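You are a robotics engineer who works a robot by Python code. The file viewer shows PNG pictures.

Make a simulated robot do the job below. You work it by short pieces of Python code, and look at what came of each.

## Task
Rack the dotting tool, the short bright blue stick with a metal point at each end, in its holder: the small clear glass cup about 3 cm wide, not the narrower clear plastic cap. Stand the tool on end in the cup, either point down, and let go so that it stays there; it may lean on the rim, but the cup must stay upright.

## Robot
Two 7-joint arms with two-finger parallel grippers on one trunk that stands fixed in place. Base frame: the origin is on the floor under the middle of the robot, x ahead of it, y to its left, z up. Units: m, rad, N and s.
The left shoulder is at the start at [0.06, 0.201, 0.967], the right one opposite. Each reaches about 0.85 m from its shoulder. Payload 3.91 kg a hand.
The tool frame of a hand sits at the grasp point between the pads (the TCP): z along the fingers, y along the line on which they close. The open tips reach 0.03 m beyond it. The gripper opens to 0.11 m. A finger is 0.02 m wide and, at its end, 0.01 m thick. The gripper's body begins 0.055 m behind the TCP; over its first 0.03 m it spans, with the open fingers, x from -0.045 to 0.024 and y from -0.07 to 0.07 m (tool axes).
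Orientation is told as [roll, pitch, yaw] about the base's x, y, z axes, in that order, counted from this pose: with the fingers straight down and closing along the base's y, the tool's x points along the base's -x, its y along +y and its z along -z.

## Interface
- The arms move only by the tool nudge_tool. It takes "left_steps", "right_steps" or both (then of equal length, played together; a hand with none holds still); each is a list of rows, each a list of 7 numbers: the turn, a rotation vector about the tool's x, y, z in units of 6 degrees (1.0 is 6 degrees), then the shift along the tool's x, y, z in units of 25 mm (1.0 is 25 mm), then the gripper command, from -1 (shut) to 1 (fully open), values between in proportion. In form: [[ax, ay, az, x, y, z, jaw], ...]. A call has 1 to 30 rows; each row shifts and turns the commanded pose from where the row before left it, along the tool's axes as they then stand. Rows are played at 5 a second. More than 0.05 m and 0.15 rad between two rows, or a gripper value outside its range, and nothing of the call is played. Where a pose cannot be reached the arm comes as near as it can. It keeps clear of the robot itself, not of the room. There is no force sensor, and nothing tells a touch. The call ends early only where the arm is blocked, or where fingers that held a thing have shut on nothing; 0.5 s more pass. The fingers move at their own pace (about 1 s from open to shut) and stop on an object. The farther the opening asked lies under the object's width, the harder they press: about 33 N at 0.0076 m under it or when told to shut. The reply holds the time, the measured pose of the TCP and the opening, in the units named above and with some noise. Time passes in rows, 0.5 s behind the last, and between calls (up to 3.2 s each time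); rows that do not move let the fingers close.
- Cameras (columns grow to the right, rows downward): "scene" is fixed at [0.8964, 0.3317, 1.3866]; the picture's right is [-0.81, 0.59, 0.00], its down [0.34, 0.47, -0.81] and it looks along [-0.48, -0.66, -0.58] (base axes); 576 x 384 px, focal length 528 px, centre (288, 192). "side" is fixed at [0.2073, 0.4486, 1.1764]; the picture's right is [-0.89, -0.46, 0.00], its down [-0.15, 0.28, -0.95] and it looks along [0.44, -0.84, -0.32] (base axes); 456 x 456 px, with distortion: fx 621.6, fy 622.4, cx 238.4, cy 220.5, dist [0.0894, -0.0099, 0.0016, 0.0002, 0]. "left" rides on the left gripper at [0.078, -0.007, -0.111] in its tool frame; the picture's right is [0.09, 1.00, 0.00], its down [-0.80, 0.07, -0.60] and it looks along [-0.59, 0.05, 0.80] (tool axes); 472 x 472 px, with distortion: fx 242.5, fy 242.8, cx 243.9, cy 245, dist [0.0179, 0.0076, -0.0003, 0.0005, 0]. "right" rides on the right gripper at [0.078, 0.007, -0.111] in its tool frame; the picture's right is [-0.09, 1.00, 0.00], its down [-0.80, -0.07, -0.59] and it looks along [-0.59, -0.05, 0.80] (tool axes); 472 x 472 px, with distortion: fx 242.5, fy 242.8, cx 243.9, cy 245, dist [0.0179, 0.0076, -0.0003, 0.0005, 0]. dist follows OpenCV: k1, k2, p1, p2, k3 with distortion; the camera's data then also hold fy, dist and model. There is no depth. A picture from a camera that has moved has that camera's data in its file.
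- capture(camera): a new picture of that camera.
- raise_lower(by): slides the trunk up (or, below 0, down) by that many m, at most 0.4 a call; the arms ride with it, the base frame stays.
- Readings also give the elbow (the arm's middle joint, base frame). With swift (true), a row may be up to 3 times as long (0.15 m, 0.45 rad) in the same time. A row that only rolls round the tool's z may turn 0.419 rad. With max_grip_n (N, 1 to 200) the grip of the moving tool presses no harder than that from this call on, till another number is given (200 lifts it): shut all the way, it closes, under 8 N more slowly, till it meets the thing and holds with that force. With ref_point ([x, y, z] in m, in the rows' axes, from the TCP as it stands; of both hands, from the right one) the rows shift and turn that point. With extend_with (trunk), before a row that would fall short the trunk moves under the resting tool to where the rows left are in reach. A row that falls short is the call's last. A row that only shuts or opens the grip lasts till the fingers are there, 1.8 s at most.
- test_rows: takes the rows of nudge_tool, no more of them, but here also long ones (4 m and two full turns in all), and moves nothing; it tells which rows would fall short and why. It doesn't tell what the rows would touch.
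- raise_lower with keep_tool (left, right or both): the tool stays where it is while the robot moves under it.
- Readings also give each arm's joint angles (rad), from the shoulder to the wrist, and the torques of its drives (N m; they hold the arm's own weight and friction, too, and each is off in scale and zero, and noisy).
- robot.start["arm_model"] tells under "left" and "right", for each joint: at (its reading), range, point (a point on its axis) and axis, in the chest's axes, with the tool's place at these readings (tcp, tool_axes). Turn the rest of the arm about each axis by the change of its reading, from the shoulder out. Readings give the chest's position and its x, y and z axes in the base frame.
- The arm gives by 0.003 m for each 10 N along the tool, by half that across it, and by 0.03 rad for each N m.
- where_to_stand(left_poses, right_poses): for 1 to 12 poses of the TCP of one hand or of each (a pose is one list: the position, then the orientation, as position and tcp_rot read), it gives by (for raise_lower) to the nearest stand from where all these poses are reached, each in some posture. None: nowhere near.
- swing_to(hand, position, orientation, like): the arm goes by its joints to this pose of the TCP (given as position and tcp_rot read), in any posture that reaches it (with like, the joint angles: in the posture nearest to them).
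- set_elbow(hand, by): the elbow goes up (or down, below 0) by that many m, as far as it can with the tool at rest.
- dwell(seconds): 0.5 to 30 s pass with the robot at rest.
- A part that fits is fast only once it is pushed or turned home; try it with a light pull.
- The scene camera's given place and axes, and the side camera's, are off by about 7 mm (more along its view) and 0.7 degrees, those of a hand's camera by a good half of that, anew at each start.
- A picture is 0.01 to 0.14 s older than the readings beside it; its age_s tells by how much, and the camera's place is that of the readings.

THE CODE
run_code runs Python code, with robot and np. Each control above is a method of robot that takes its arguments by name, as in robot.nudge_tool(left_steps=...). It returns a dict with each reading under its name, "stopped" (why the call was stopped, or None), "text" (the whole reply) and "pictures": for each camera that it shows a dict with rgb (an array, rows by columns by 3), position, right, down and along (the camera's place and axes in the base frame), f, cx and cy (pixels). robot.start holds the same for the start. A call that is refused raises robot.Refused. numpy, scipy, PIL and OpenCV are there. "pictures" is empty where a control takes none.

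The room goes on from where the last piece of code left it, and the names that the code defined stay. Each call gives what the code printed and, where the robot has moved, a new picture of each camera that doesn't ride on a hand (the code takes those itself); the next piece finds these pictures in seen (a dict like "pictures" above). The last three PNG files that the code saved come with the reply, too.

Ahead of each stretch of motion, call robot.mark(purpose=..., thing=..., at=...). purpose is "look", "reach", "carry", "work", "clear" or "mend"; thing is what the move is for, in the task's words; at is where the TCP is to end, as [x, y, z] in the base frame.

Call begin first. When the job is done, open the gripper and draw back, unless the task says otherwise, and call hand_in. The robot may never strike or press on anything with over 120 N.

Request:
begin()

```text
The code runs in /workdir/runs/start0.
time: 0.0
left_position: [0.3772, 0.018, 1.1022]
left_tcp_rot: [-0.002, 0.001, -0.002]
left_gripper_width: 0.11
left_joint angles: [-0.904, 0.372, -0.229, 1.395, -0.187, 1.606, 0.695]
left_joint torques: [-2.61, -10.46, 0.59, -5.05, 0.0, -0.01, -0.03]
left_elbow: [0.1354, 0.2195, 1.2967]
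right_position: [0.4138, -0.3697, 1.0611]
right_tcp_rot: [0.0, 0.003, 0.001]
right_gripper_width: 0.1098
right_joint angles: [-0.489, 0.169, -0.764, 1.431, -0.22, 1.496, -0.257]
right_joint torques: [-3.31, -4.48, 1.2, -6.37, -0.04, -0.11, -0.07]
right_elbow: [0.1096, -0.29, 1.2889]
trunk travel left (down, up): [-0.411, 0.179]
chest position: [0.0017, 0.0003, 0.9672]
chest axes: [[1.0, -0.0002, -0.0014], [0.0002, 1.0, 0.0007], [0.0014, -0.0007, 1.0]]
at 0 s; pictures: scene, side
```

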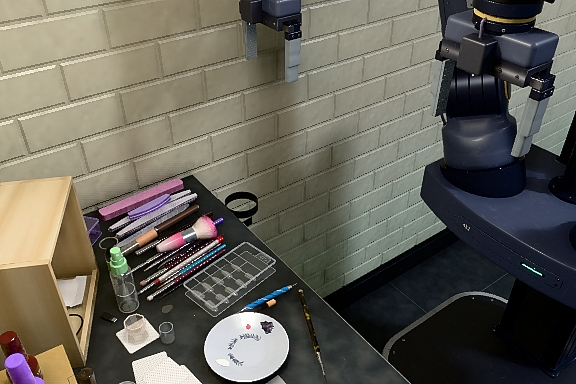

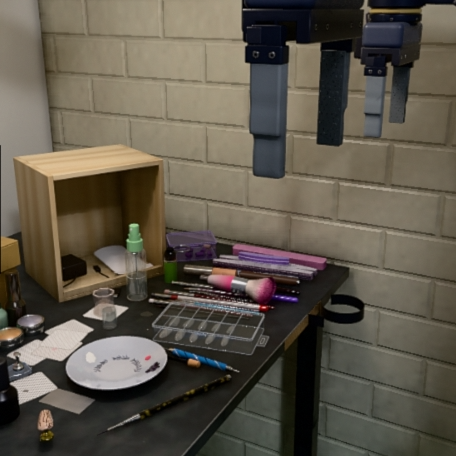

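```python
import cv2, json
from PIL import Image
print(robot.start.keys())
P={}
for c in ['scene','side','left','right']:
    r=robot.capture(camera=c)
    P[c]=r['pictures'][c]
    print(c,{k:v for k,v in P[c].items() if k!='rgb'})
def crop(p,box,s,name):
    im=Image.fromarray(np.asarray(p['rgb']).astype(np.uint8)).crop(box)
    im=im.resize((im.width*s,im.height*s),Image.BICUBIC); im.save(name)
crop(P['scene'],(90,230,340,384),5,'a.png')
crop(P['side'],(60,260,280,420),5,'b.png')
Image.fromarray(np.hstack([P['left']['rgb'],P['right']['rgb']])).resize((1888,944),Image.BICUBIC).save('c.png')
print(robot.start['arm_model'])
```

```text
dict_keys(['stopped', 'text', 'time', 'left_position', 'left_tcp_rot', 'left_gripper_width', 'left_joint angles', 'left_joint torques', 'left_elbow', 'right_position', 'right_tcp_rot', 'right_gripper_width', 'right_joint angles', 'right_joint torques', 'right_elbow', 'trunk travel left (down, up)', 'chest position', 'chest axes', 'pictures', 'arm_model'])
scene {'position': array([0.8964, 0.3317, 1.3866]), 'right': array([-0.8077,  0.5896,  0.    ]), 'down': array([ 0.3417,  0.4681, -0.815 ]), 'along': array([-0.4805, -0.6582, -0.5795]), 'f': 527.5, 'cx': 288.0, 'cy': 192.0, 'age_s': 0.099}
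side {'position': array([0.2073, 0.4486, 1.1764]), 'right': array([-0.888 , -0.4598,  0.    ]), 'down': array([-0.1453,  0.2806, -0.9488]), 'along': array([ 0.4362, -0.8426, -0.3159]), 'f': 621.6, 'cx': 238.4, 'cy': 220.5, 'fy': 622.4, 'dist': array([ 0.0894, -0.0099,  0.0016,  0.0002,  0.    ]), 'model': 'radial', 'age_s': 0.08}
left {'position': array([0.2986, 0.0119, 1.2125]), 'right': array([-0.087 ,  0.9962, -0.0015]), 'down': array([0.8013, 0.0708, 0.594 ]), 'along': array([ 0.5919,  0.0505, -0.8044]), 'f': 242.5, 'cx': 243.9, 'cy': 245.0, 'fy': 242.8, 'dist': array([ 0.0179,  0.0076, -0.0003,  0.0005,  0.    ]), 'model': 'radial', 'age_s': 0.051}
right {'position': array([ 0.3343, -0.3626,  1.1715]), 'right': array([0.0879, 0.9961, 0.0011]), 'down': array([ 0.8008, -0.0713,  0.5947]), 'along': array([ 0.5926, -0.0514, -0.8039]), 'f': 242.5, 'cx': 243.9, 'cy': 245.0, 'fy': 242.8, 'dist': array([ 0.0179,  0.0076, -0.0003,  0.0005,  0.    ]), 'model': 'radial', 'age_s': 0.041}
{'left': {'at': [-0.90443, 0.37245, -0.22846, 1.39399, -0.18605, 1.6064, 0.69499], 'range': [[-2.25147, 2.25147], [-1.46608, 2.05949], [-2.56563, 2.56563], [0.03491, 2.6529], [-2.86234, 2.86234], [-2.00713, 2.00713], [-3.00197, 3.00197]], 'point': [[0.0589, 0.1468, -0.151], [0.0586, 0.2021, 0.0002], [0.0813, 0.2073, 0.0989], [0.1342, 0.2195, 0.3292], [0.2108, 0.1555, 0.333], [0.3735, 0.0196, 0.3411], [0.3736, 0.0194, 0.2711]], 'axis': [[-0.0013, 0.3436, 0.9391], [0.7864, 0.5805, -0.2113], [-0.2236, -0.0514, -0.9733], [0.6355, 0.7495, -0.1855], [-0.7669, 0.6407, -0.0384], [0.6412, 0.7674, -0.0007], [-0.0017, 0.0024, 1.0]], 'slides': [False, False, False, False, False, False, False], 'tcp': [0.3738, 0.0191, 0.1361], 'tool_axes': [[-1.0, 0.001, -0.0017], [0.001, 1.0, -0.0024], [0.0017, -0.0024, -1.0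]]}, 'right': {'at': [-0.48956, 0.17017, -0.76463, 1.43169, -0.22061, 1.49505, -0.25569], 'range': [[-2.25147, 2.25147], [-1.46608, 2.05949], [-2.56563, 2.56563], [0.03491, 2.6529], [-2.86234, 2.86234], [-2.00713, 2.00713], [-3.00197, 3.00197]], 'point': [[0.0589, -0.1456, -0.1508], [0.0586, -0.2007, 0.0004], [0.0737, -0.2273, 0.0971], [0.1087, -0.2895, 0.3227], [0.205, -0.3147, 0.3154], [0.4097, -0.3682, 0.2997], [0.4098, -0.3683, 0.2297]], 'axis': [[0.0013, 0.3422, -0.9396], [-0.4706, 0.8293, 0.3014], [0.1481, -0.2625, 0.9535], [0.2626, 0.94, 0.218], [0.9648, -0.2524, -0.0738], [0.2531, 0.9674, -0.0003], [0.0018, -0.0007, -1.0]], 'slides': [False, False, False, False, False, False, False], 'tcp': [0.4101, -0.3684, 0.0947], 'tool_axes': [[-1.0, 0.0001, -0.0018], [0.0001, 1.0, -0.0008], [0.0018, -0.0007, -1.0]]}}
at 0 s; pictures: a.png, b.png, c.png
```

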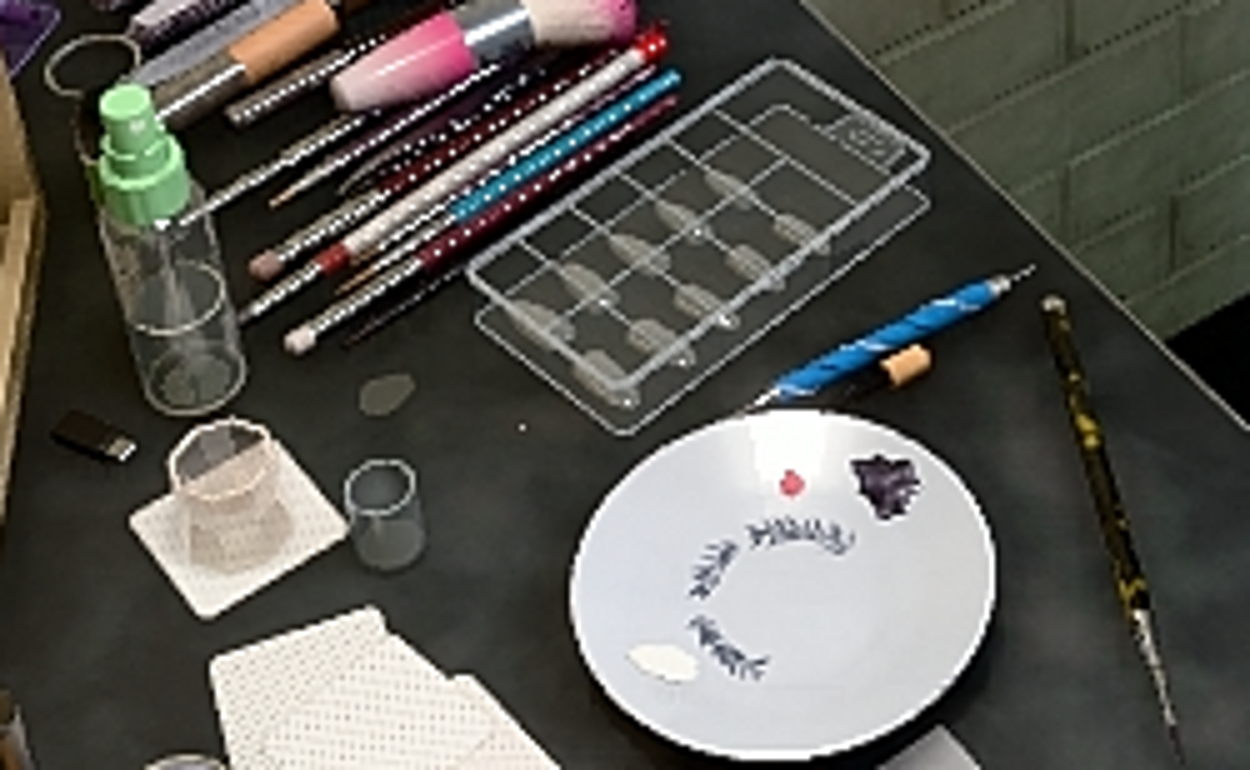

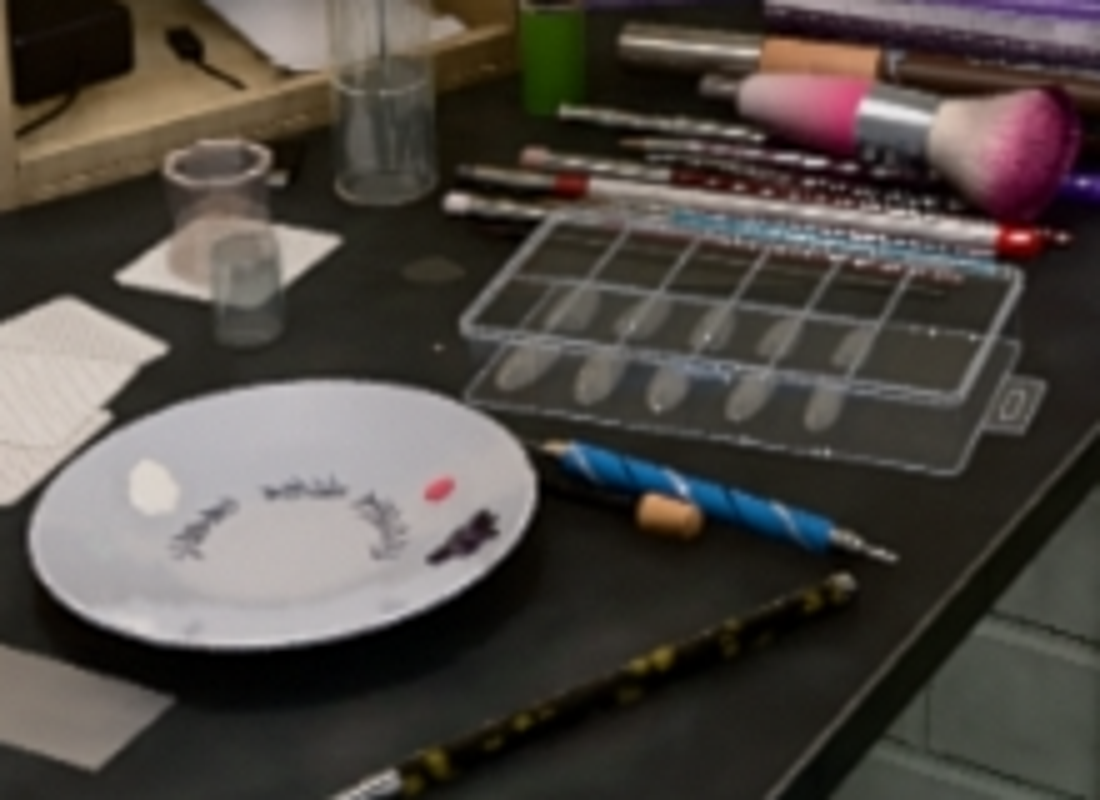

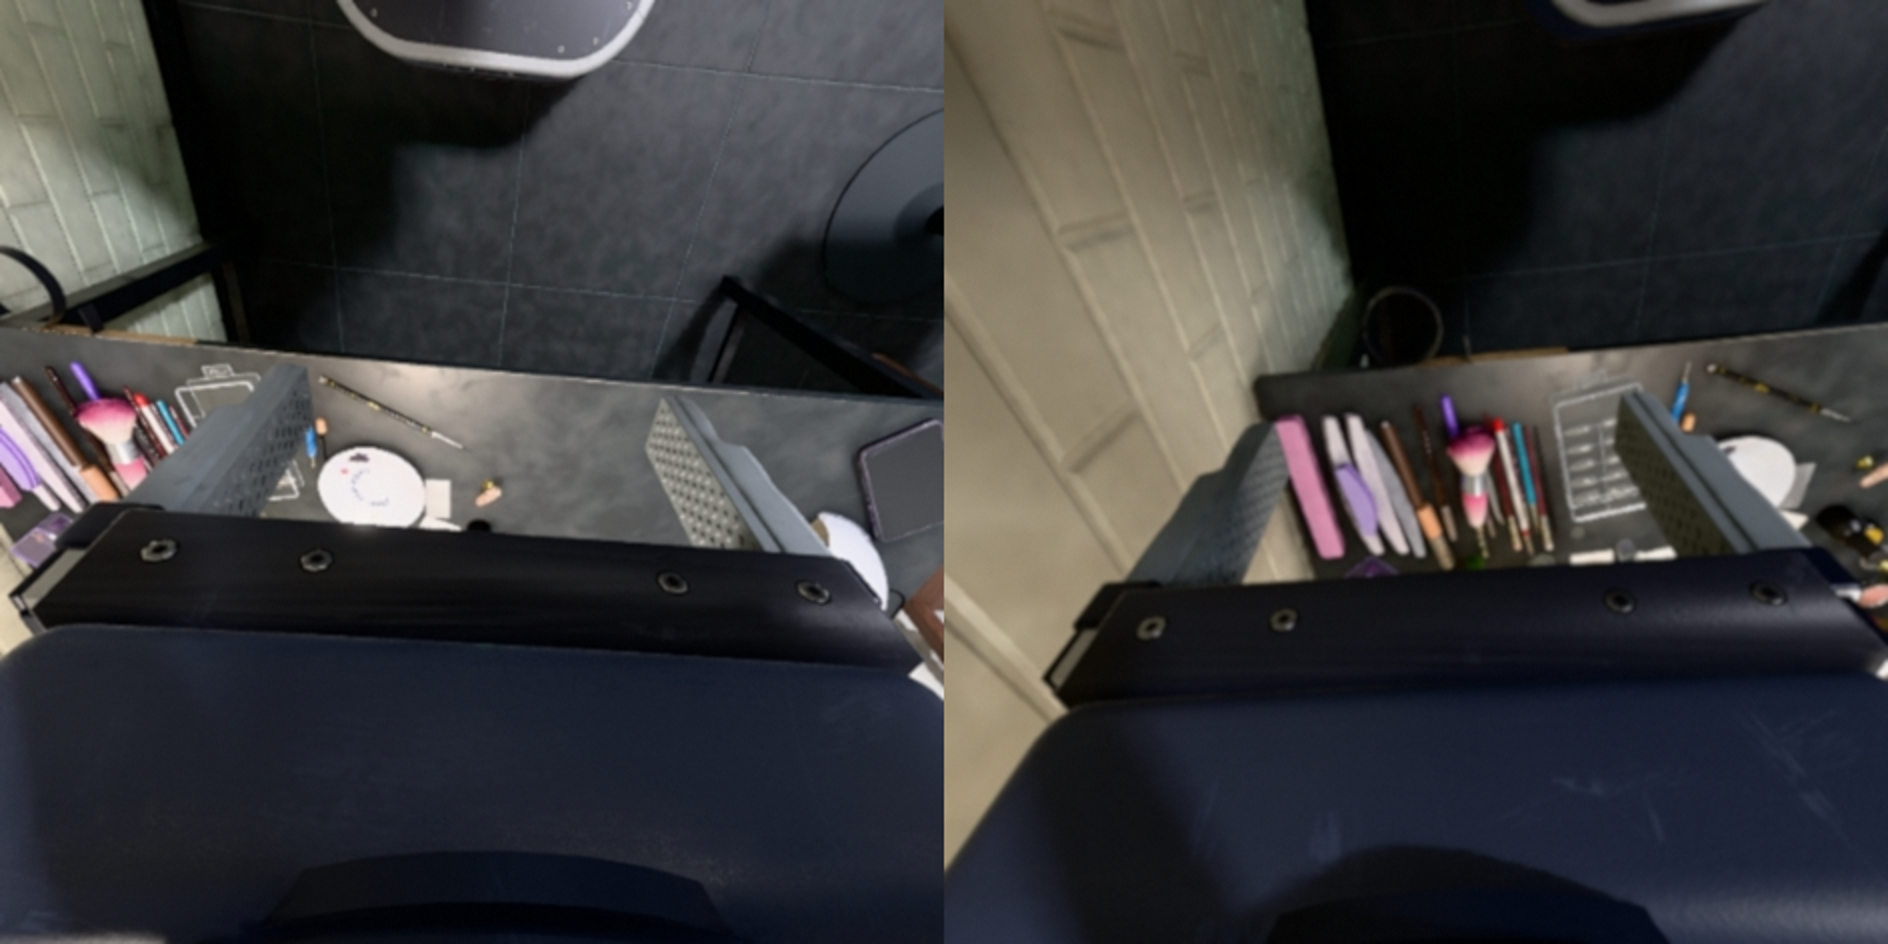

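```python
def ray(p,uv):
    K=np.array([[p['f'],0,p['cx']],[0,p.get('fy',p['f']),p['cy']],[0,0,1.]])
    d=np.array(p.get('dist',np.zeros(5)),float)
    x,y=cv2.undistortPoints(np.array([[uv]],float),K,d)[0,0]
    v=x*np.array(p['right'])+y*np.array(p['down'])+np.array(p['along'])
    return np.array(p['position']),v/np.linalg.norm(v)
def proj(p,X):
    X=np.atleast_2d(X).astype(float)-p['position']
    Xc=np.c_[X@p['right'],X@p['down'],X@p['along']]
    K=np.array([[p['f'],0,p['cx']],[0,p.get('fy',p['f']),p['cy']],[0,0,1.]])
    d=np.array(p.get('dist',np.zeros(5)),float)
    return cv2.projectPoints(Xc,np.zeros(3),np.zeros(3),K,d)[0][:,0]
def tri(*obs):
    A=np.zeros((3,3));b=np.zeros(3);R=[]
    for p,uv in obs:
        o,v=ray(p,uv);M=np.eye(3)-np.outer(v,v);A+=M;b+=M@o;R.append((M,o))
    X=np.linalg.solve(A,b)
    return X.round(4),[round(float(np.linalg.norm(M@(X-o))),4) for M,o in R]
def onz(p,uv,z):
    o,v=ray(p,uv);return (o+v*(z-o[2])/v[2]).round(4)
A=lambda x,y:(P['scene'],(90+x/5,230+y/5))
B=lambda x,y:(P['side'],(60+x/5,260+y/5))
pts={'tip':(A(1033,268),B(897,558)),'blue near':(A(990,290),B(830,537)),'blue far':(A(780,390),B(565,455)),
'cup top':(A(224,458),B(217,160)),'cup bot':(A(240,535),B(220,258)),'cap top':(A(381,484),B(245,243)),'cap bot':(A(390,543),B(249,328)),
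'orange':(A(905,365),B(670,515)),'brush end':(A(1052,305),B(842,582)),'speck':(A(522,427),B(438,347)),'red':(A(792,483),B(439,490)),
'pad1':(A(130,518),B(200,218)),'pad2':(A(207,617),B(116,276)),'pad4':(A(265,425),B(343,240)),'drop':(A(387,393),B(433,270)),
'spray top':(A(124,98),(P['side'],(133.5,225))),'boxTop near-left':(A(927,155),B(965,400)),'boxTop far-left':(A(620,392),B(463,325)),'boxBot far-left':(A(622,433),B(467,402)),'boxBot near-left':(A(928,202),B(960,472))}
for k,v in pts.items(): print(k,*tri(*v))
crop(P['right'],(330,160,440,270),8,'a.png')
crop(P['left'],(120,165,240,275),8,'b.png')
crop(P['scene'],(0,150,330,384),4,'c.png')
```

```text
tip [ 0.5184 -0.1608  0.7536] [0.0046, 0.0046]
blue near [ 0.5368 -0.1598  0.7551] [0.0048, 0.0048]
blue far [ 0.6166 -0.1615  0.7569] [0.0055, 0.0055]
cup top [ 0.7733 -0.2139  0.7855] [0.004, 0.004]
cup bot [ 0.7743 -0.2132  0.7533] [0.0037, 0.0037]
cap top [ 0.739  -0.1833  0.7796] [0.0039, 0.0039]
cap bot [ 0.7397 -0.1839  0.7527] [0.0043, 0.0043]
orange [ 0.5777 -0.1494  0.7553] [0.0045, 0.0045]
brush end [ 0.5243 -0.1427  0.7552] [0.0045, 0.0045]
speck [ 0.6866 -0.2016  0.7513] [0.0045, 0.0045]
red [ 0.6337 -0.128   0.7587] [0.0044, 0.0044]
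pad1 [ 0.7992 -0.2363  0.7528] [0.0058, 0.0058]
pad2 [ 0.794  -0.1904  0.7535] [0.004, 0.004]
pad4 [ 0.752  -0.2462  0.7522] [0.0065, 0.0065]
drop [ 0.7147 -0.2385  0.7522] [0.0044, 0.0044]
spray top [ 0.7615 -0.2784  0.8727] [0.0037, 0.0037]
boxTop near-left [ 0.5252 -0.2123  0.77  ] [0.0041, 0.0041]
boxTop far-left [ 0.6625 -0.1794  0.7732] [0.0032, 0.0032]
boxBot far-left [ 0.6625 -0.1815  0.7502] [0.0049, 0.0049]
boxBot near-left [ 0.5258 -0.2112  0.7492] [0.0043, 0.0043]
at 0 s; pictures: a.png, b.png, c.png
```

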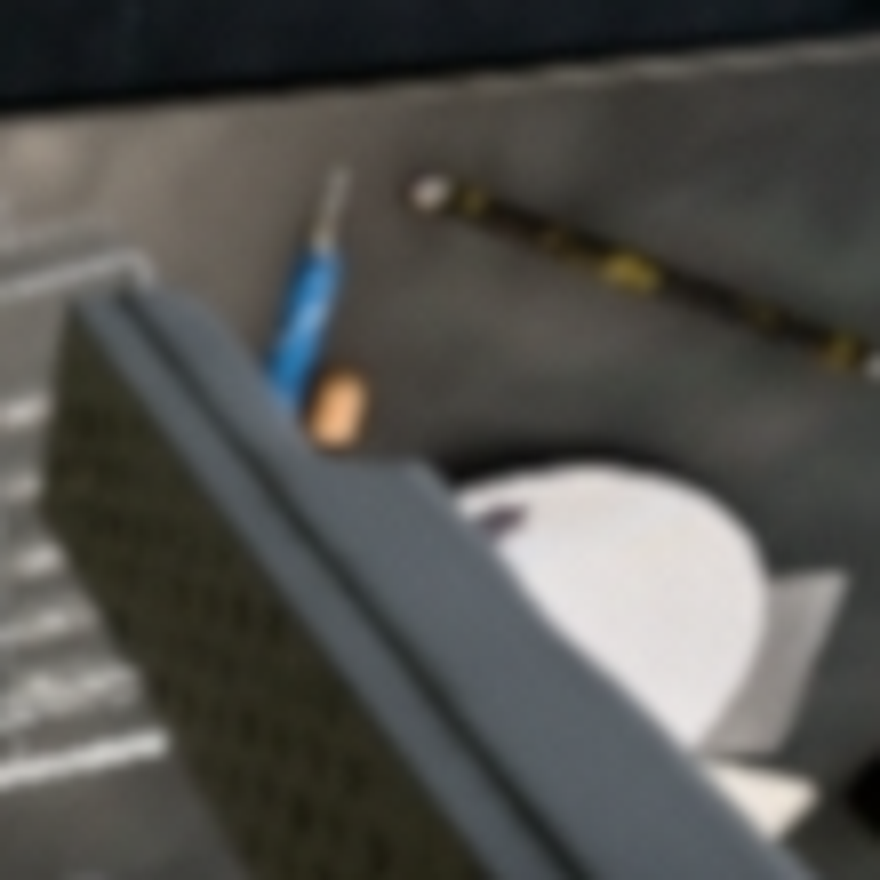

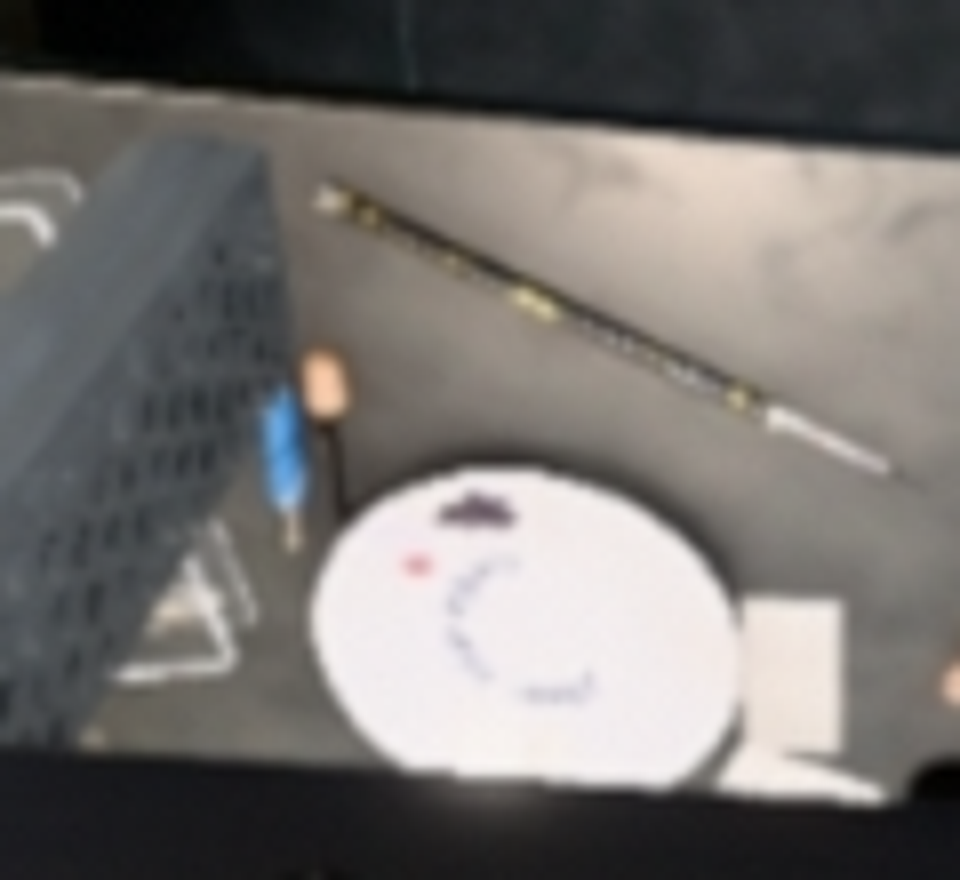

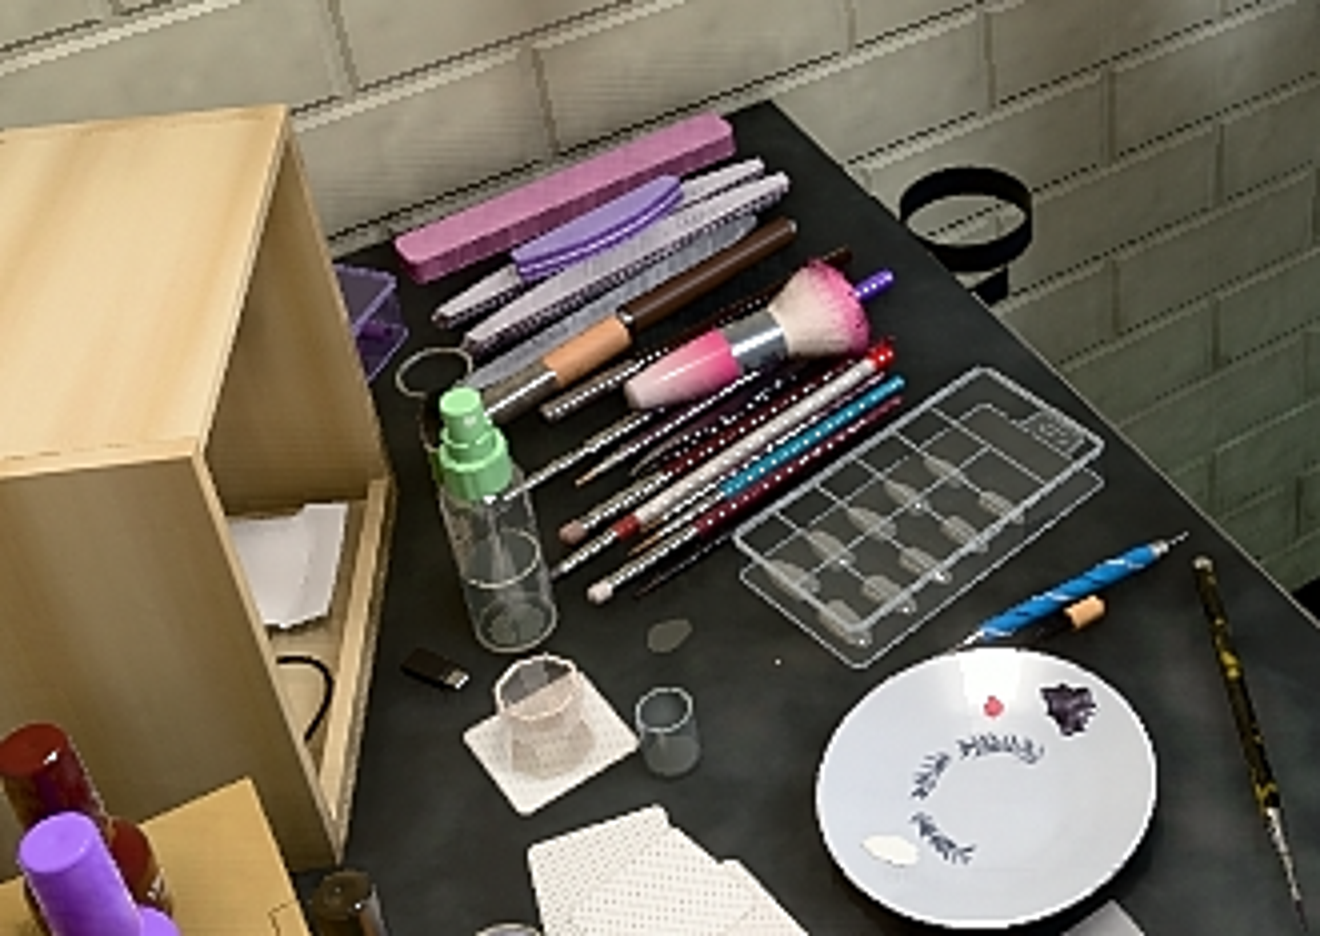

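```python
from scipy.spatial.transform import Rotation as Rot, Slerp
from PIL import ImageDraw
R0=np.diag([-1.,1,-1])
def Rof(rpy): return Rot.from_euler('xyz',rpy).as_matrix()@R0
def rpyof(R): return Rot.from_matrix(R@R0.T).as_euler('xyz')
def avg(c,n=8):
    ps=[robot.capture(camera=c) for i in range(n)]
    p=dict(ps[0]['pictures'][c])
    p['rgb']=np.mean([q['pictures'][c]['rgb'].astype(float) for q in ps],0)
    for k in ['position','right','down','along']: p[k]=np.mean([q['pictures'][c][k] for q in ps],0)
    for h in ['left','right']:
        if h+'_position' in ps[0]:
            p[h+'_pos']=np.mean([q[h+'_position'] for q in ps],0); p[h+'_R']=Rot.from_matrix([Rof(q[h+'_tcp_rot']) for q in ps]).mean().as_matrix(); p[h+'_w']=np.mean([q[h+'_gripper_width'] for q in ps])
    return p
P0={c:avg(c) for c in ['scene','side','left','right']}
print({k:v for k,v in P0['right'].items() if k!='rgb'})
print(robot.capture(camera='right')['text'])
def view(p,box,s,name,pts=None,lines=None,gain=1,gamma=1):
    a=np.clip(np.asarray(p['rgb'])*gain/255,0,1)**gamma*255
    im=Image.fromarray(a.astype(np.uint8)).crop(box)
    im=im.resize((im.width*s,im.height*s),Image.BICUBIC); d=ImageDraw.Draw(im)
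    f=lambda X:(proj(p,X)-box[:2])*s
    if pts is not None:
        for u,v in f(np.array(pts)): d.ellipse((u-3,v-3,u+3,v+3),outline=(255,0,0))
    for L in lines or []:
        d.line([tuple(q) for q in f(np.array(L))],fill=(0,255,0),width=1)
    if name: im.save(name)
    return im
def fing(pos,R,w):
    out=[]
    for sg in (-1,1):
        q=[[-.01,sg*w/2,.03],[.01,sg*w/2,.03],[.01,sg*(w/2+.01),.03],[-.01,sg*(w/2+.01),.03],[-.01,sg*w/2,.03]]
        out.append(np.array(q)@R.T+pos)
        for k in range(4): out.append(np.array([q[k],[q[k][0],q[k][1],0]])@R.T+pos)
    return out
S=robot.start
FL=fing(np.array(S['left_position']),Rof(S['left_tcp_rot']),.11);FR=fing(np.array(S['right_position']),Rof(S['right_tcp_rot']),.11)
view(P0['side'],(230,20,440,200),6,'a.png',lines=FL+FR,gamma=.7)
view(P0['scene'],(225,0,576,175),4,'b.png',lines=FL+FR,gamma=.7)
view(P0['right'],(60,170,430,310),4,'c.png',lines=FR,gamma=.7)
```

```text
{'position': array([ 0.3343, -0.3626,  1.1715]), 'right': array([0.0879, 0.9961, 0.0011]), 'down': array([ 0.8008, -0.0713,  0.5947]), 'along': array([ 0.5926, -0.0514, -0.8039]), 'f': 242.5, 'cx': 243.9, 'cy': 245.0, 'fy': 242.8, 'dist': array([ 0.0179,  0.0076, -0.0003,  0.0005,  0.    ]), 'model': 'radial', 'age_s': 0.041}
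taken
at 0 s; pictures: a.png, b.png, c.png
```

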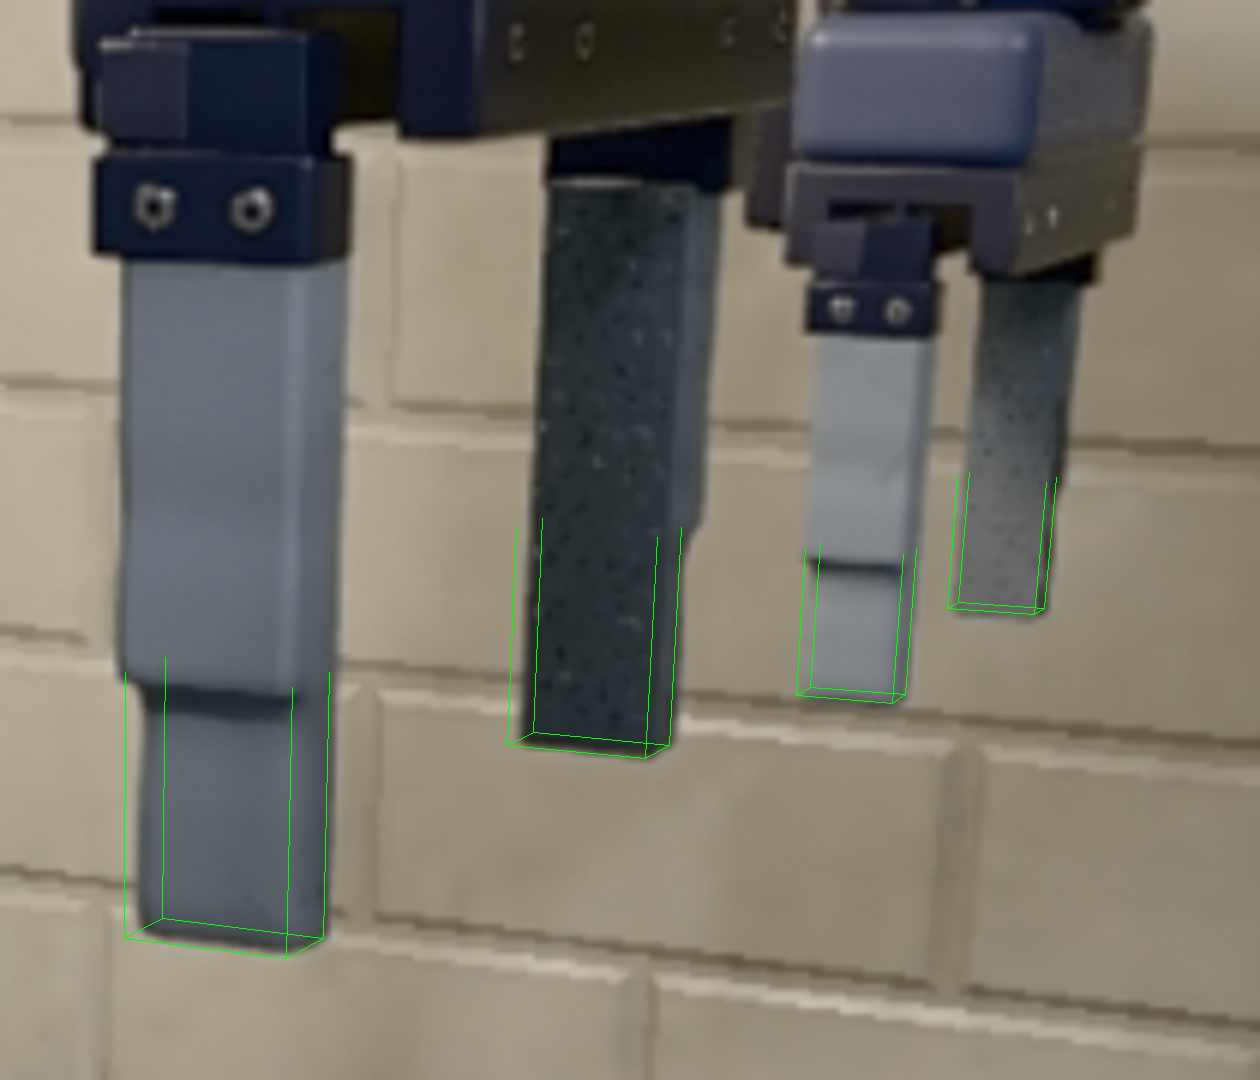

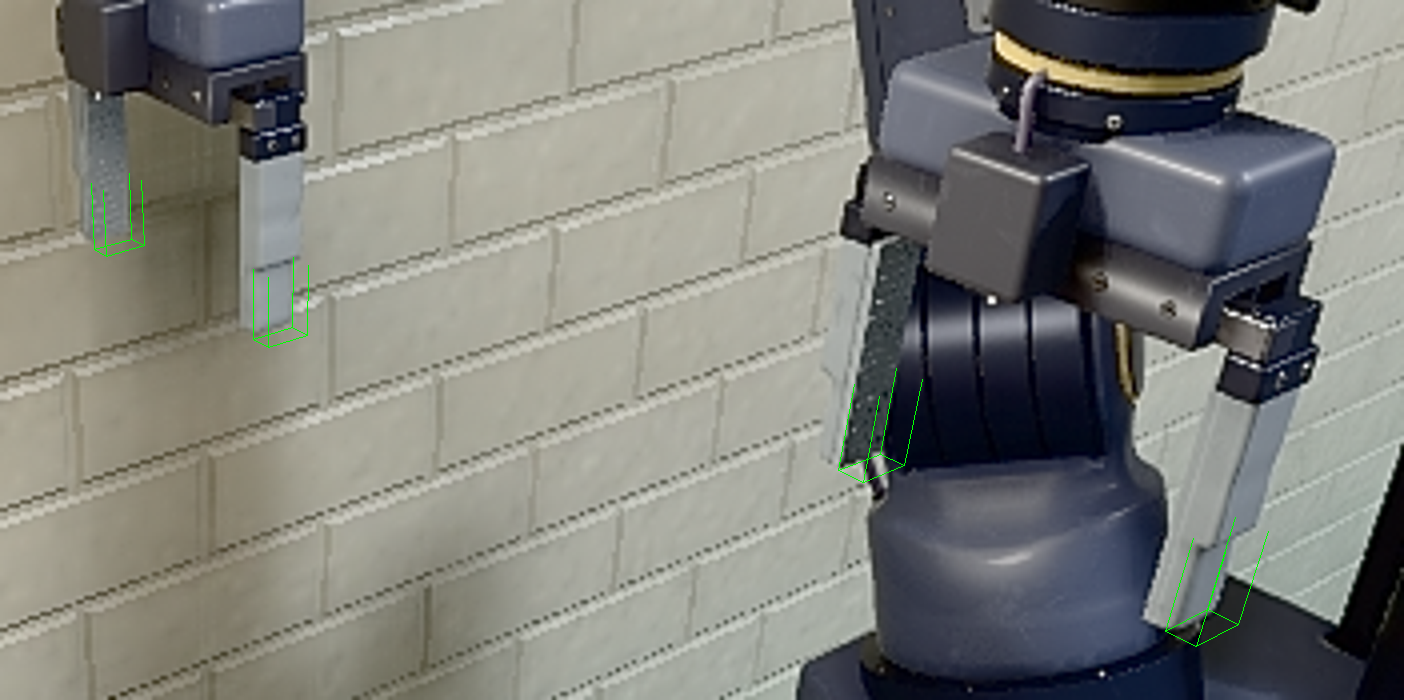

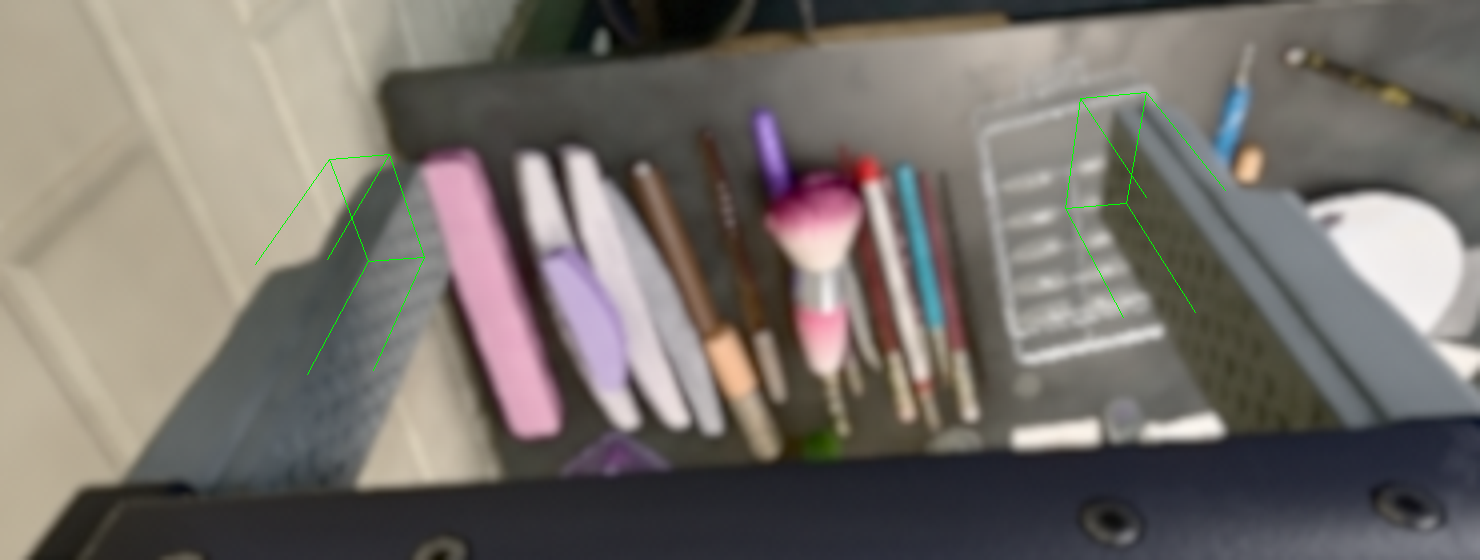

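```python
view(P0['right'],(300,160,472,290),8,'a.png',gamma=.8)
view(P0['left'],(30,160,260,280),6,'b.png',gamma=.8)
a=view(P0['right'],(130,195,200,265),8,None,gamma=.8);b=view(P0['left'],(305,185,375,255),8,None,gamma=.8)
Image.fromarray(np.hstack([a,b])).save('c.png')
```

```text
at 0 s; pictures: a.png, b.png, c.png
```

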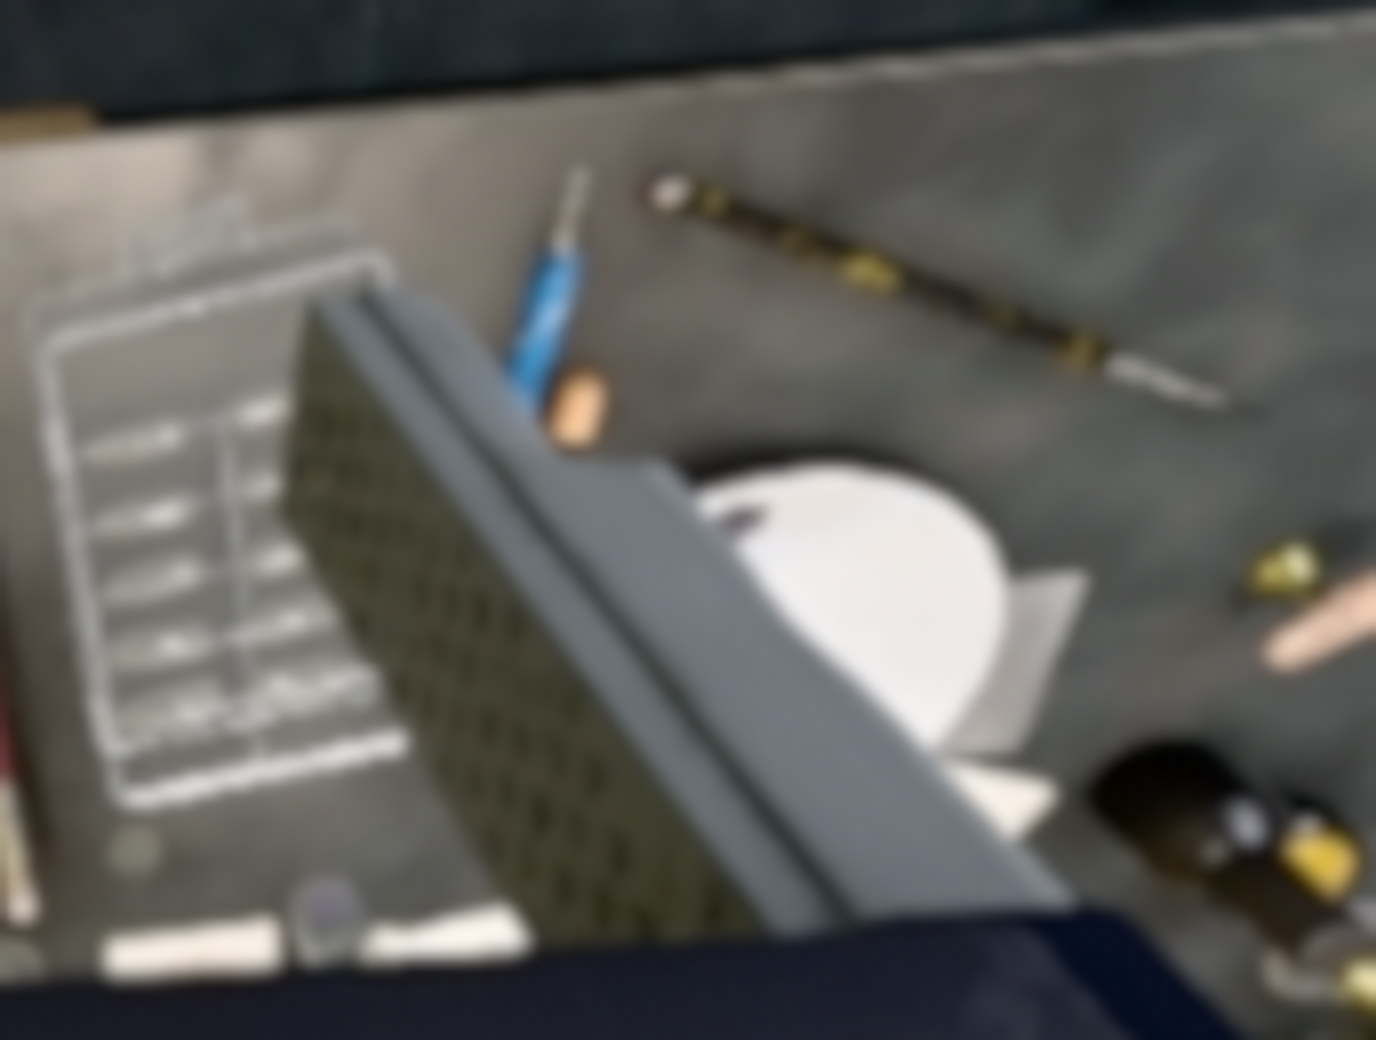

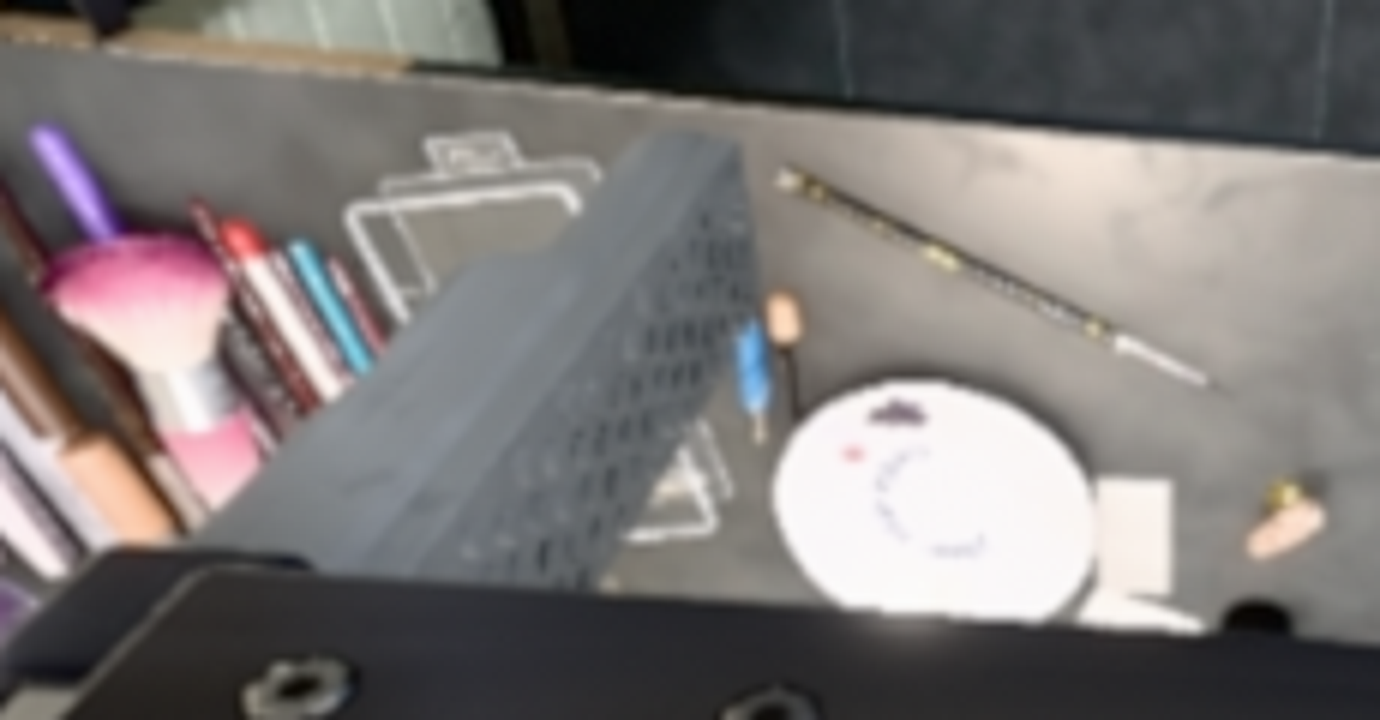

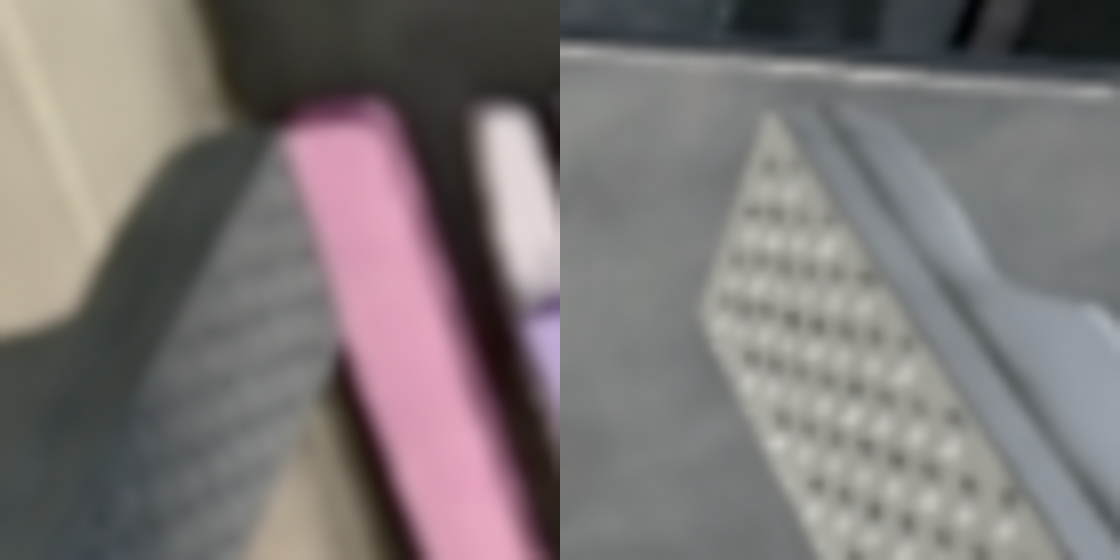

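```python
from scipy.optimize import least_squares
V={'sc0':dict(P0['scene'],cam='scene'),'si0':dict(P0['side'],cam='side'),'l0':dict(P0['left'],cam='left'),'r0':dict(P0['right'],cam='right')}
def mk(v,ox,oy,s): return lambda x,y,sig=.5:(v,np.array([ox+x/s,oy+y/s]),sig)
A=mk('sc0',90,230,5);B=mk('si0',60,260,5);C=mk('r0',300,160,8);D=mk('l0',30,160,6);A2=mk('sc0',0,150,4);C2=mk('r0',60,170,4)
OBS={'tip':[A(1033,268),B(897,558),C(581,172)],'blue near':[A(990,290),B(830,537),C(563,252)],'blue far':[A(780,390),B(565,455),D(755,410)],
'cup top':[A(224,458),B(217,160)],'cup bot':[A(240,535,1),B(220,258,1)],'cap top':[A(381,484),B(245,243)],'cap bot':[A(390,543),B(249,328),C(329,905)],
'orange':[A(905,365),B(670,515),C(580,408),D(784,317)],'brush end':[A(1052,305),B(842,582),C(670,192),D(788,178)],'speck':[A(522,427),B(438,347),D(610,585)],'red':[A(792,483),B(439,490),D(853,454)],
'ferrule':[A(1140,612),B(398,780),C(1108,361),D(1116,340)],'ymid':[A(1088,430,1),B(650,662,1),C(870,272,1),D(941,256,1)],
'pad2':[A(207,617),B(116,276)],'drop':[A(387,393),B(433,270),C(133,852)],
'spray top':[A(124,98),('si0',np.array([133.5,225]),.7)],'box nl':[A(927,155),B(965,400),C(380,258),D(570,188)],'box fl':[A(620,392),B(463,325),D(714,527)],
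'box nr':[A(778,62),B(1020,270),C(47,347),D(351,212)],'box fr':[A(468,270),B(556,212),C(125,803)],
'grey1':[A(935,728),B(177,700)],'grey2':[B(97,772),C(1090,570),D(1172,480)],'teal':[A(680,77),C2(905,165),D(298,242)],'purple':[A2(893,277),C2(763,110),D(40,127)],
'wipe':[A(375,606),B(170,349),C(512,907)]}
posL,RL=np.array(S['left_position']),Rof(S['left_tcp_rot']);posR,RR=np.array(S['right_position']),Rof(S['right_tcp_rot'])
FIX=[]
def off(v,X,dx,dy,sig=.5): FIX.append((X,(v,proj(V[v],X)[0]+[dx,dy],sig)))
c=lambda pos,R,sg:pos+R@[0,sg*.06,.03]
off('si0',c(posL,RL,1),10/6,0,1);off('si0',c(posL,RL,-1),11/6,4/6,1);off('si0',c(posR,RR,1),6.5/6,3/6);off('si0',c(posR,RR,-1),1,7/6)
off('sc0',c(posR,RR,-1),-15/4,-3);off('sc0',c(posR,RR,1),-13.5/4,-3);off('sc0',c(posL,RL,-1),-19/4,-13/4,.7);off('sc0',c(posL,RL,1),-21/4,-14/4,.7)
C3=mk('r0',130,195,8);D3=mk('l0',305-70,185,8)
for q,o in [([.01,.055,.03],C(308,292,.8)),([-.01,.055,.03],C(280,508,.8)),([.01,-.055,.03],C3(285,128,.8)),([-.01,-.055,.03],C3(343,335,.8))]: FIX.append((posR+RR@q,o))
for q,o in [([.01,.055,.03],D3(770,108,.8)),([-.01,.055,.03],D3(698,318,.8)),([.01,-.055,.03],D(740,142,.8)),([-.01,-.055,.03],D(762,298,1.2))]: FIX.append((posL+RL@q,o))
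CAMS=['scene','side','left','right']
def corr(p,d):
    M=np.array([p['right'],p['down'],p['along']]).T
    M2=M@Rot.from_rotvec(d[3:]).as_matrix()
    return dict(p,position=p['position']+M@d[:3],right=M2[:,0],down=M2[:,1],along=M2[:,2])
def BA(verbose=True):
    global CAL,X3,VC
    names=list(OBS); hv=[v for v in V if V[v]['cam'] in('left','right')]
    x0=np.r_[np.zeros(24+6*len(hv)),np.concatenate([tri(*[(V[v],uv) for v,uv,s in OBS[n]])[0] for n in names])]
    k0=24+6*len(hv)
    def cams(x):
        W={v:corr(p,x[6*CAMS.index(p['cam']):][:6]) for v,p in V.items()}
        for i,v in enumerate(hv): W[v]=corr(W[v],x[24+6*i:][:6])
        return W
    def res(x):
        W=cams(x);r=[x[:24]/np.r_[[.004,.004,.007]+[.007]*3,[.004,.004,.007]+[.007]*3,[.0025,.0025,.004]+[.0045]*3,[.0025,.0025,.004]+[.0045]*3],x[24:k0]/np.tile([.0003]*3+[.0012]*3,len(hv))]
        for i,n in enumerate(names):
            for v,uv,s in OBS[n]: r.append((proj(W[v],x[k0+3*i:][:3])[0]-uv)/s)
        for X,(v,uv,s) in FIX: r.append((proj(W[v],X)[0]-uv)/s)
        return np.concatenate(r)
    sol=least_squares(res,x0,loss='soft_l1',f_scale=2,x_scale=.003);x=sol.x
    sd=np.sqrt(np.diag(np.linalg.inv(sol.jac.T@sol.jac)))
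    CAL={c:x[6*i:][:6] for i,c in enumerate(CAMS)};X3={n:x[k0+3*i:][:3] for i,n in enumerate(names)};VC=cams(x)
    if verbose:
        for c in CAL: print(c,CAL[c].round(4))
        for i,n in enumerate(names): print(n,X3[n].round(4),sd[k0+3*i:][:3].round(4),[(v,round(float(np.linalg.norm(proj(VC[v],X3[n])[0]-uv)),1)) for v,uv,s in OBS[n]])
        print([(v,(proj(VC[v],X)[0]-uv).round(1).tolist()) for X,(v,uv,s) in FIX])
BA()
z=X3['speck'][2]
print('far tip',onz(VC['l0'],D(760,442)[1],z+.004))
print('edge',onz(VC['l0'],D(600,88)[1],z),onz(VC['r0'],C(600,88)[1],z),onz(VC['sc0'],A(1000,200)[1],z))
print('wood',tri((VC['sc0'],A2(197,455)[1]),(VC['si0'],(48,175))),tri((VC['sc0'],A2(286,105)[1]),(VC['si0'],(163,159))))
```

```text
scene [ 0.0029  0.0007 -0.0031 -0.0055  0.0029  0.0017]
side [-0.0015  0.0003  0.0051  0.002   0.0018 -0.002 ]
left [ 0.0004  0.0043  0.0034 -0.0077 -0.001  -0.0039]
right [-0.0047 -0.0005  0.0003  0.0055 -0.002   0.0004]
tip [ 0.5179 -0.155   0.7555] [0.0011 0.0009 0.0012] [('sc0', 0.4), ('si0', 0.2), ('r0', 0.3)]
blue near [ 0.5363 -0.1548  0.7563] [0.0011 0.001  0.0012] [('sc0', 0.7), ('si0', 0.4), ('r0', 0.5)]
blue far [ 0.6155 -0.1566  0.7581] [0.0013 0.0012 0.0015] [('sc0', 0.7), ('si0', 0.9), ('l0', 0.7)]
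cup top [ 0.7713 -0.2099  0.7859] [0.0015 0.0014 0.0017] [('sc0', 0.1), ('si0', 0.1)]
cup bot [ 0.7725 -0.2092  0.7539] [0.0018 0.0023 0.0024] [('sc0', 0.4), ('si0', 0.4)]
cap top [ 0.7371 -0.1792  0.7802] [0.0014 0.0013 0.0016] [('sc0', 0.2), ('si0', 0.2)]
cap bot [ 0.7376 -0.1788  0.7541] [0.0015 0.0012 0.0016] [('sc0', 0.4), ('si0', 0.3), ('r0', 0.5)]
orange [ 0.5765 -0.1435  0.7573] [0.0012 0.0009 0.0012] [('sc0', 0.1), ('si0', 0.0), ('r0', 0.1), ('l0', 0.3)]
brush end [ 0.5233 -0.1362  0.7576] [0.0011 0.0009 0.0012] [('sc0', 0.2), ('si0', 0.1), ('r0', 0.1), ('l0', 0.6)]
speck [ 0.6854 -0.1974  0.7527] [0.0014 0.0014 0.0017] [('sc0', 0.6), ('si0', 0.6), ('l0', 14.1)]
red [ 0.6322 -0.1232  0.76  ] [0.0013 0.001  0.0014] [('sc0', 0.0), ('si0', 0.2), ('l0', 0.3)]
ferrule [ 0.575  -0.0262  0.7562] [0.0012 0.0009 0.0013] [('sc0', 0.5), ('si0', 0.5), ('r0', 0.7), ('l0', 0.3)]
ymid [ 0.5471 -0.0869  0.7578] [0.0014 0.0012 0.0015] [('sc0', 0.7), ('si0', 0.4), ('r0', 0.1), ('l0', 0.5)]
pad2 [ 0.7922 -0.1867  0.7539] [0.0016 0.0014 0.0018] [('sc0', 0.2), ('si0', 0.2)]
drop [ 0.713  -0.2344  0.7527] [0.0014 0.0012 0.0015] [('sc0', 0.3), ('si0', 0.3), ('r0', 0.4)]
spray top [ 0.7592 -0.274   0.8728] [0.0013 0.0017 0.0016] [('sc0', 0.1), ('si0', 0.3)]
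box nl [ 0.5248 -0.2034  0.7733] [0.0011 0.0009 0.0011] [('sc0', 0.4), ('si0', 1.0), ('r0', 0.5), ('l0', 1.4)]
box fl [ 0.6607 -0.1746  0.7744] [0.0013 0.0011 0.0015] [('sc0', 0.8), ('si0', 0.7), ('l0', 0.2)]
box nr [ 0.5404 -0.2736  0.7743] [0.001  0.001  0.0012] [('sc0', 0.2), ('si0', 0.6), ('r0', 0.4), ('l0', 0.6)]
box fr [ 0.6759 -0.2453  0.7752] [0.0013 0.0011 0.0014] [('sc0', 0.4), ('si0', 0.5), ('r0', 0.3)]
grey1 [ 0.6427 -0.0341  0.7501] [0.0014 0.0011 0.0015] [('sc0', 0.1), ('si0', 0.1)]
grey2 [ 0.6392 -0.0035  0.7517] [0.0014 0.001  0.0015] [('si0', 0.1), ('r0', 0.1), ('l0', 0.4)]
teal [ 0.5629 -0.3059  0.7556] [0.0012 0.0011 0.0015] [('sc0', 0.3), ('r0', 0.3), ('l0', 0.1)]
purple [ 0.5282 -0.3727  0.7568] [0.0011 0.0011 0.0015] [('sc0', 0.3), ('r0', 0.3), ('l0', 0.3)]
wipe [ 0.7493 -0.159   0.7541] [0.0021 0.0023 0.002 ] [('sc0', 2.0), ('si0', 0.3), ('r0', 15.7)]
[('si0', [-0.1, 0.4]), ('si0', [-0.1, -0.3]), ('si0', [-0.0, 0.3]), ('si0', [-0.0, -0.3]), ('sc0', [0.4, -0.1]), ('sc0', [-0.1, -0.1]), ('sc0', [0.1, -0.2]), ('sc0', [-0.3, -0.2]), ('r0', [0.0, 0.1]), ('r0', [-0.7, 0.7]), ('r0', [-0.3, -0.0]), ('r0', [0.6, -0.4]), ('l0', [0.0, -0.3]), ('l0', [-0.1, 0.4]), ('l0', [0.2, -1.0]), ('l0', [0.7, 2.1])]
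far tip [ 0.6316 -0.1588  0.7567]
edge [ 0.4989 -0.1941  0.7527] [ 0.5003 -0.1542  0.7527] [ 0.5053 -0.1893  0.7527]
wood (array([ 0.8519, -0.203 ,  0.9534]), [0.0015, 0.0015]) (array([ 0.7705, -0.3742,  0.9523]), [0.0007, 0.0007])
at 0 s; pictures: none, as the robot has not moved
```

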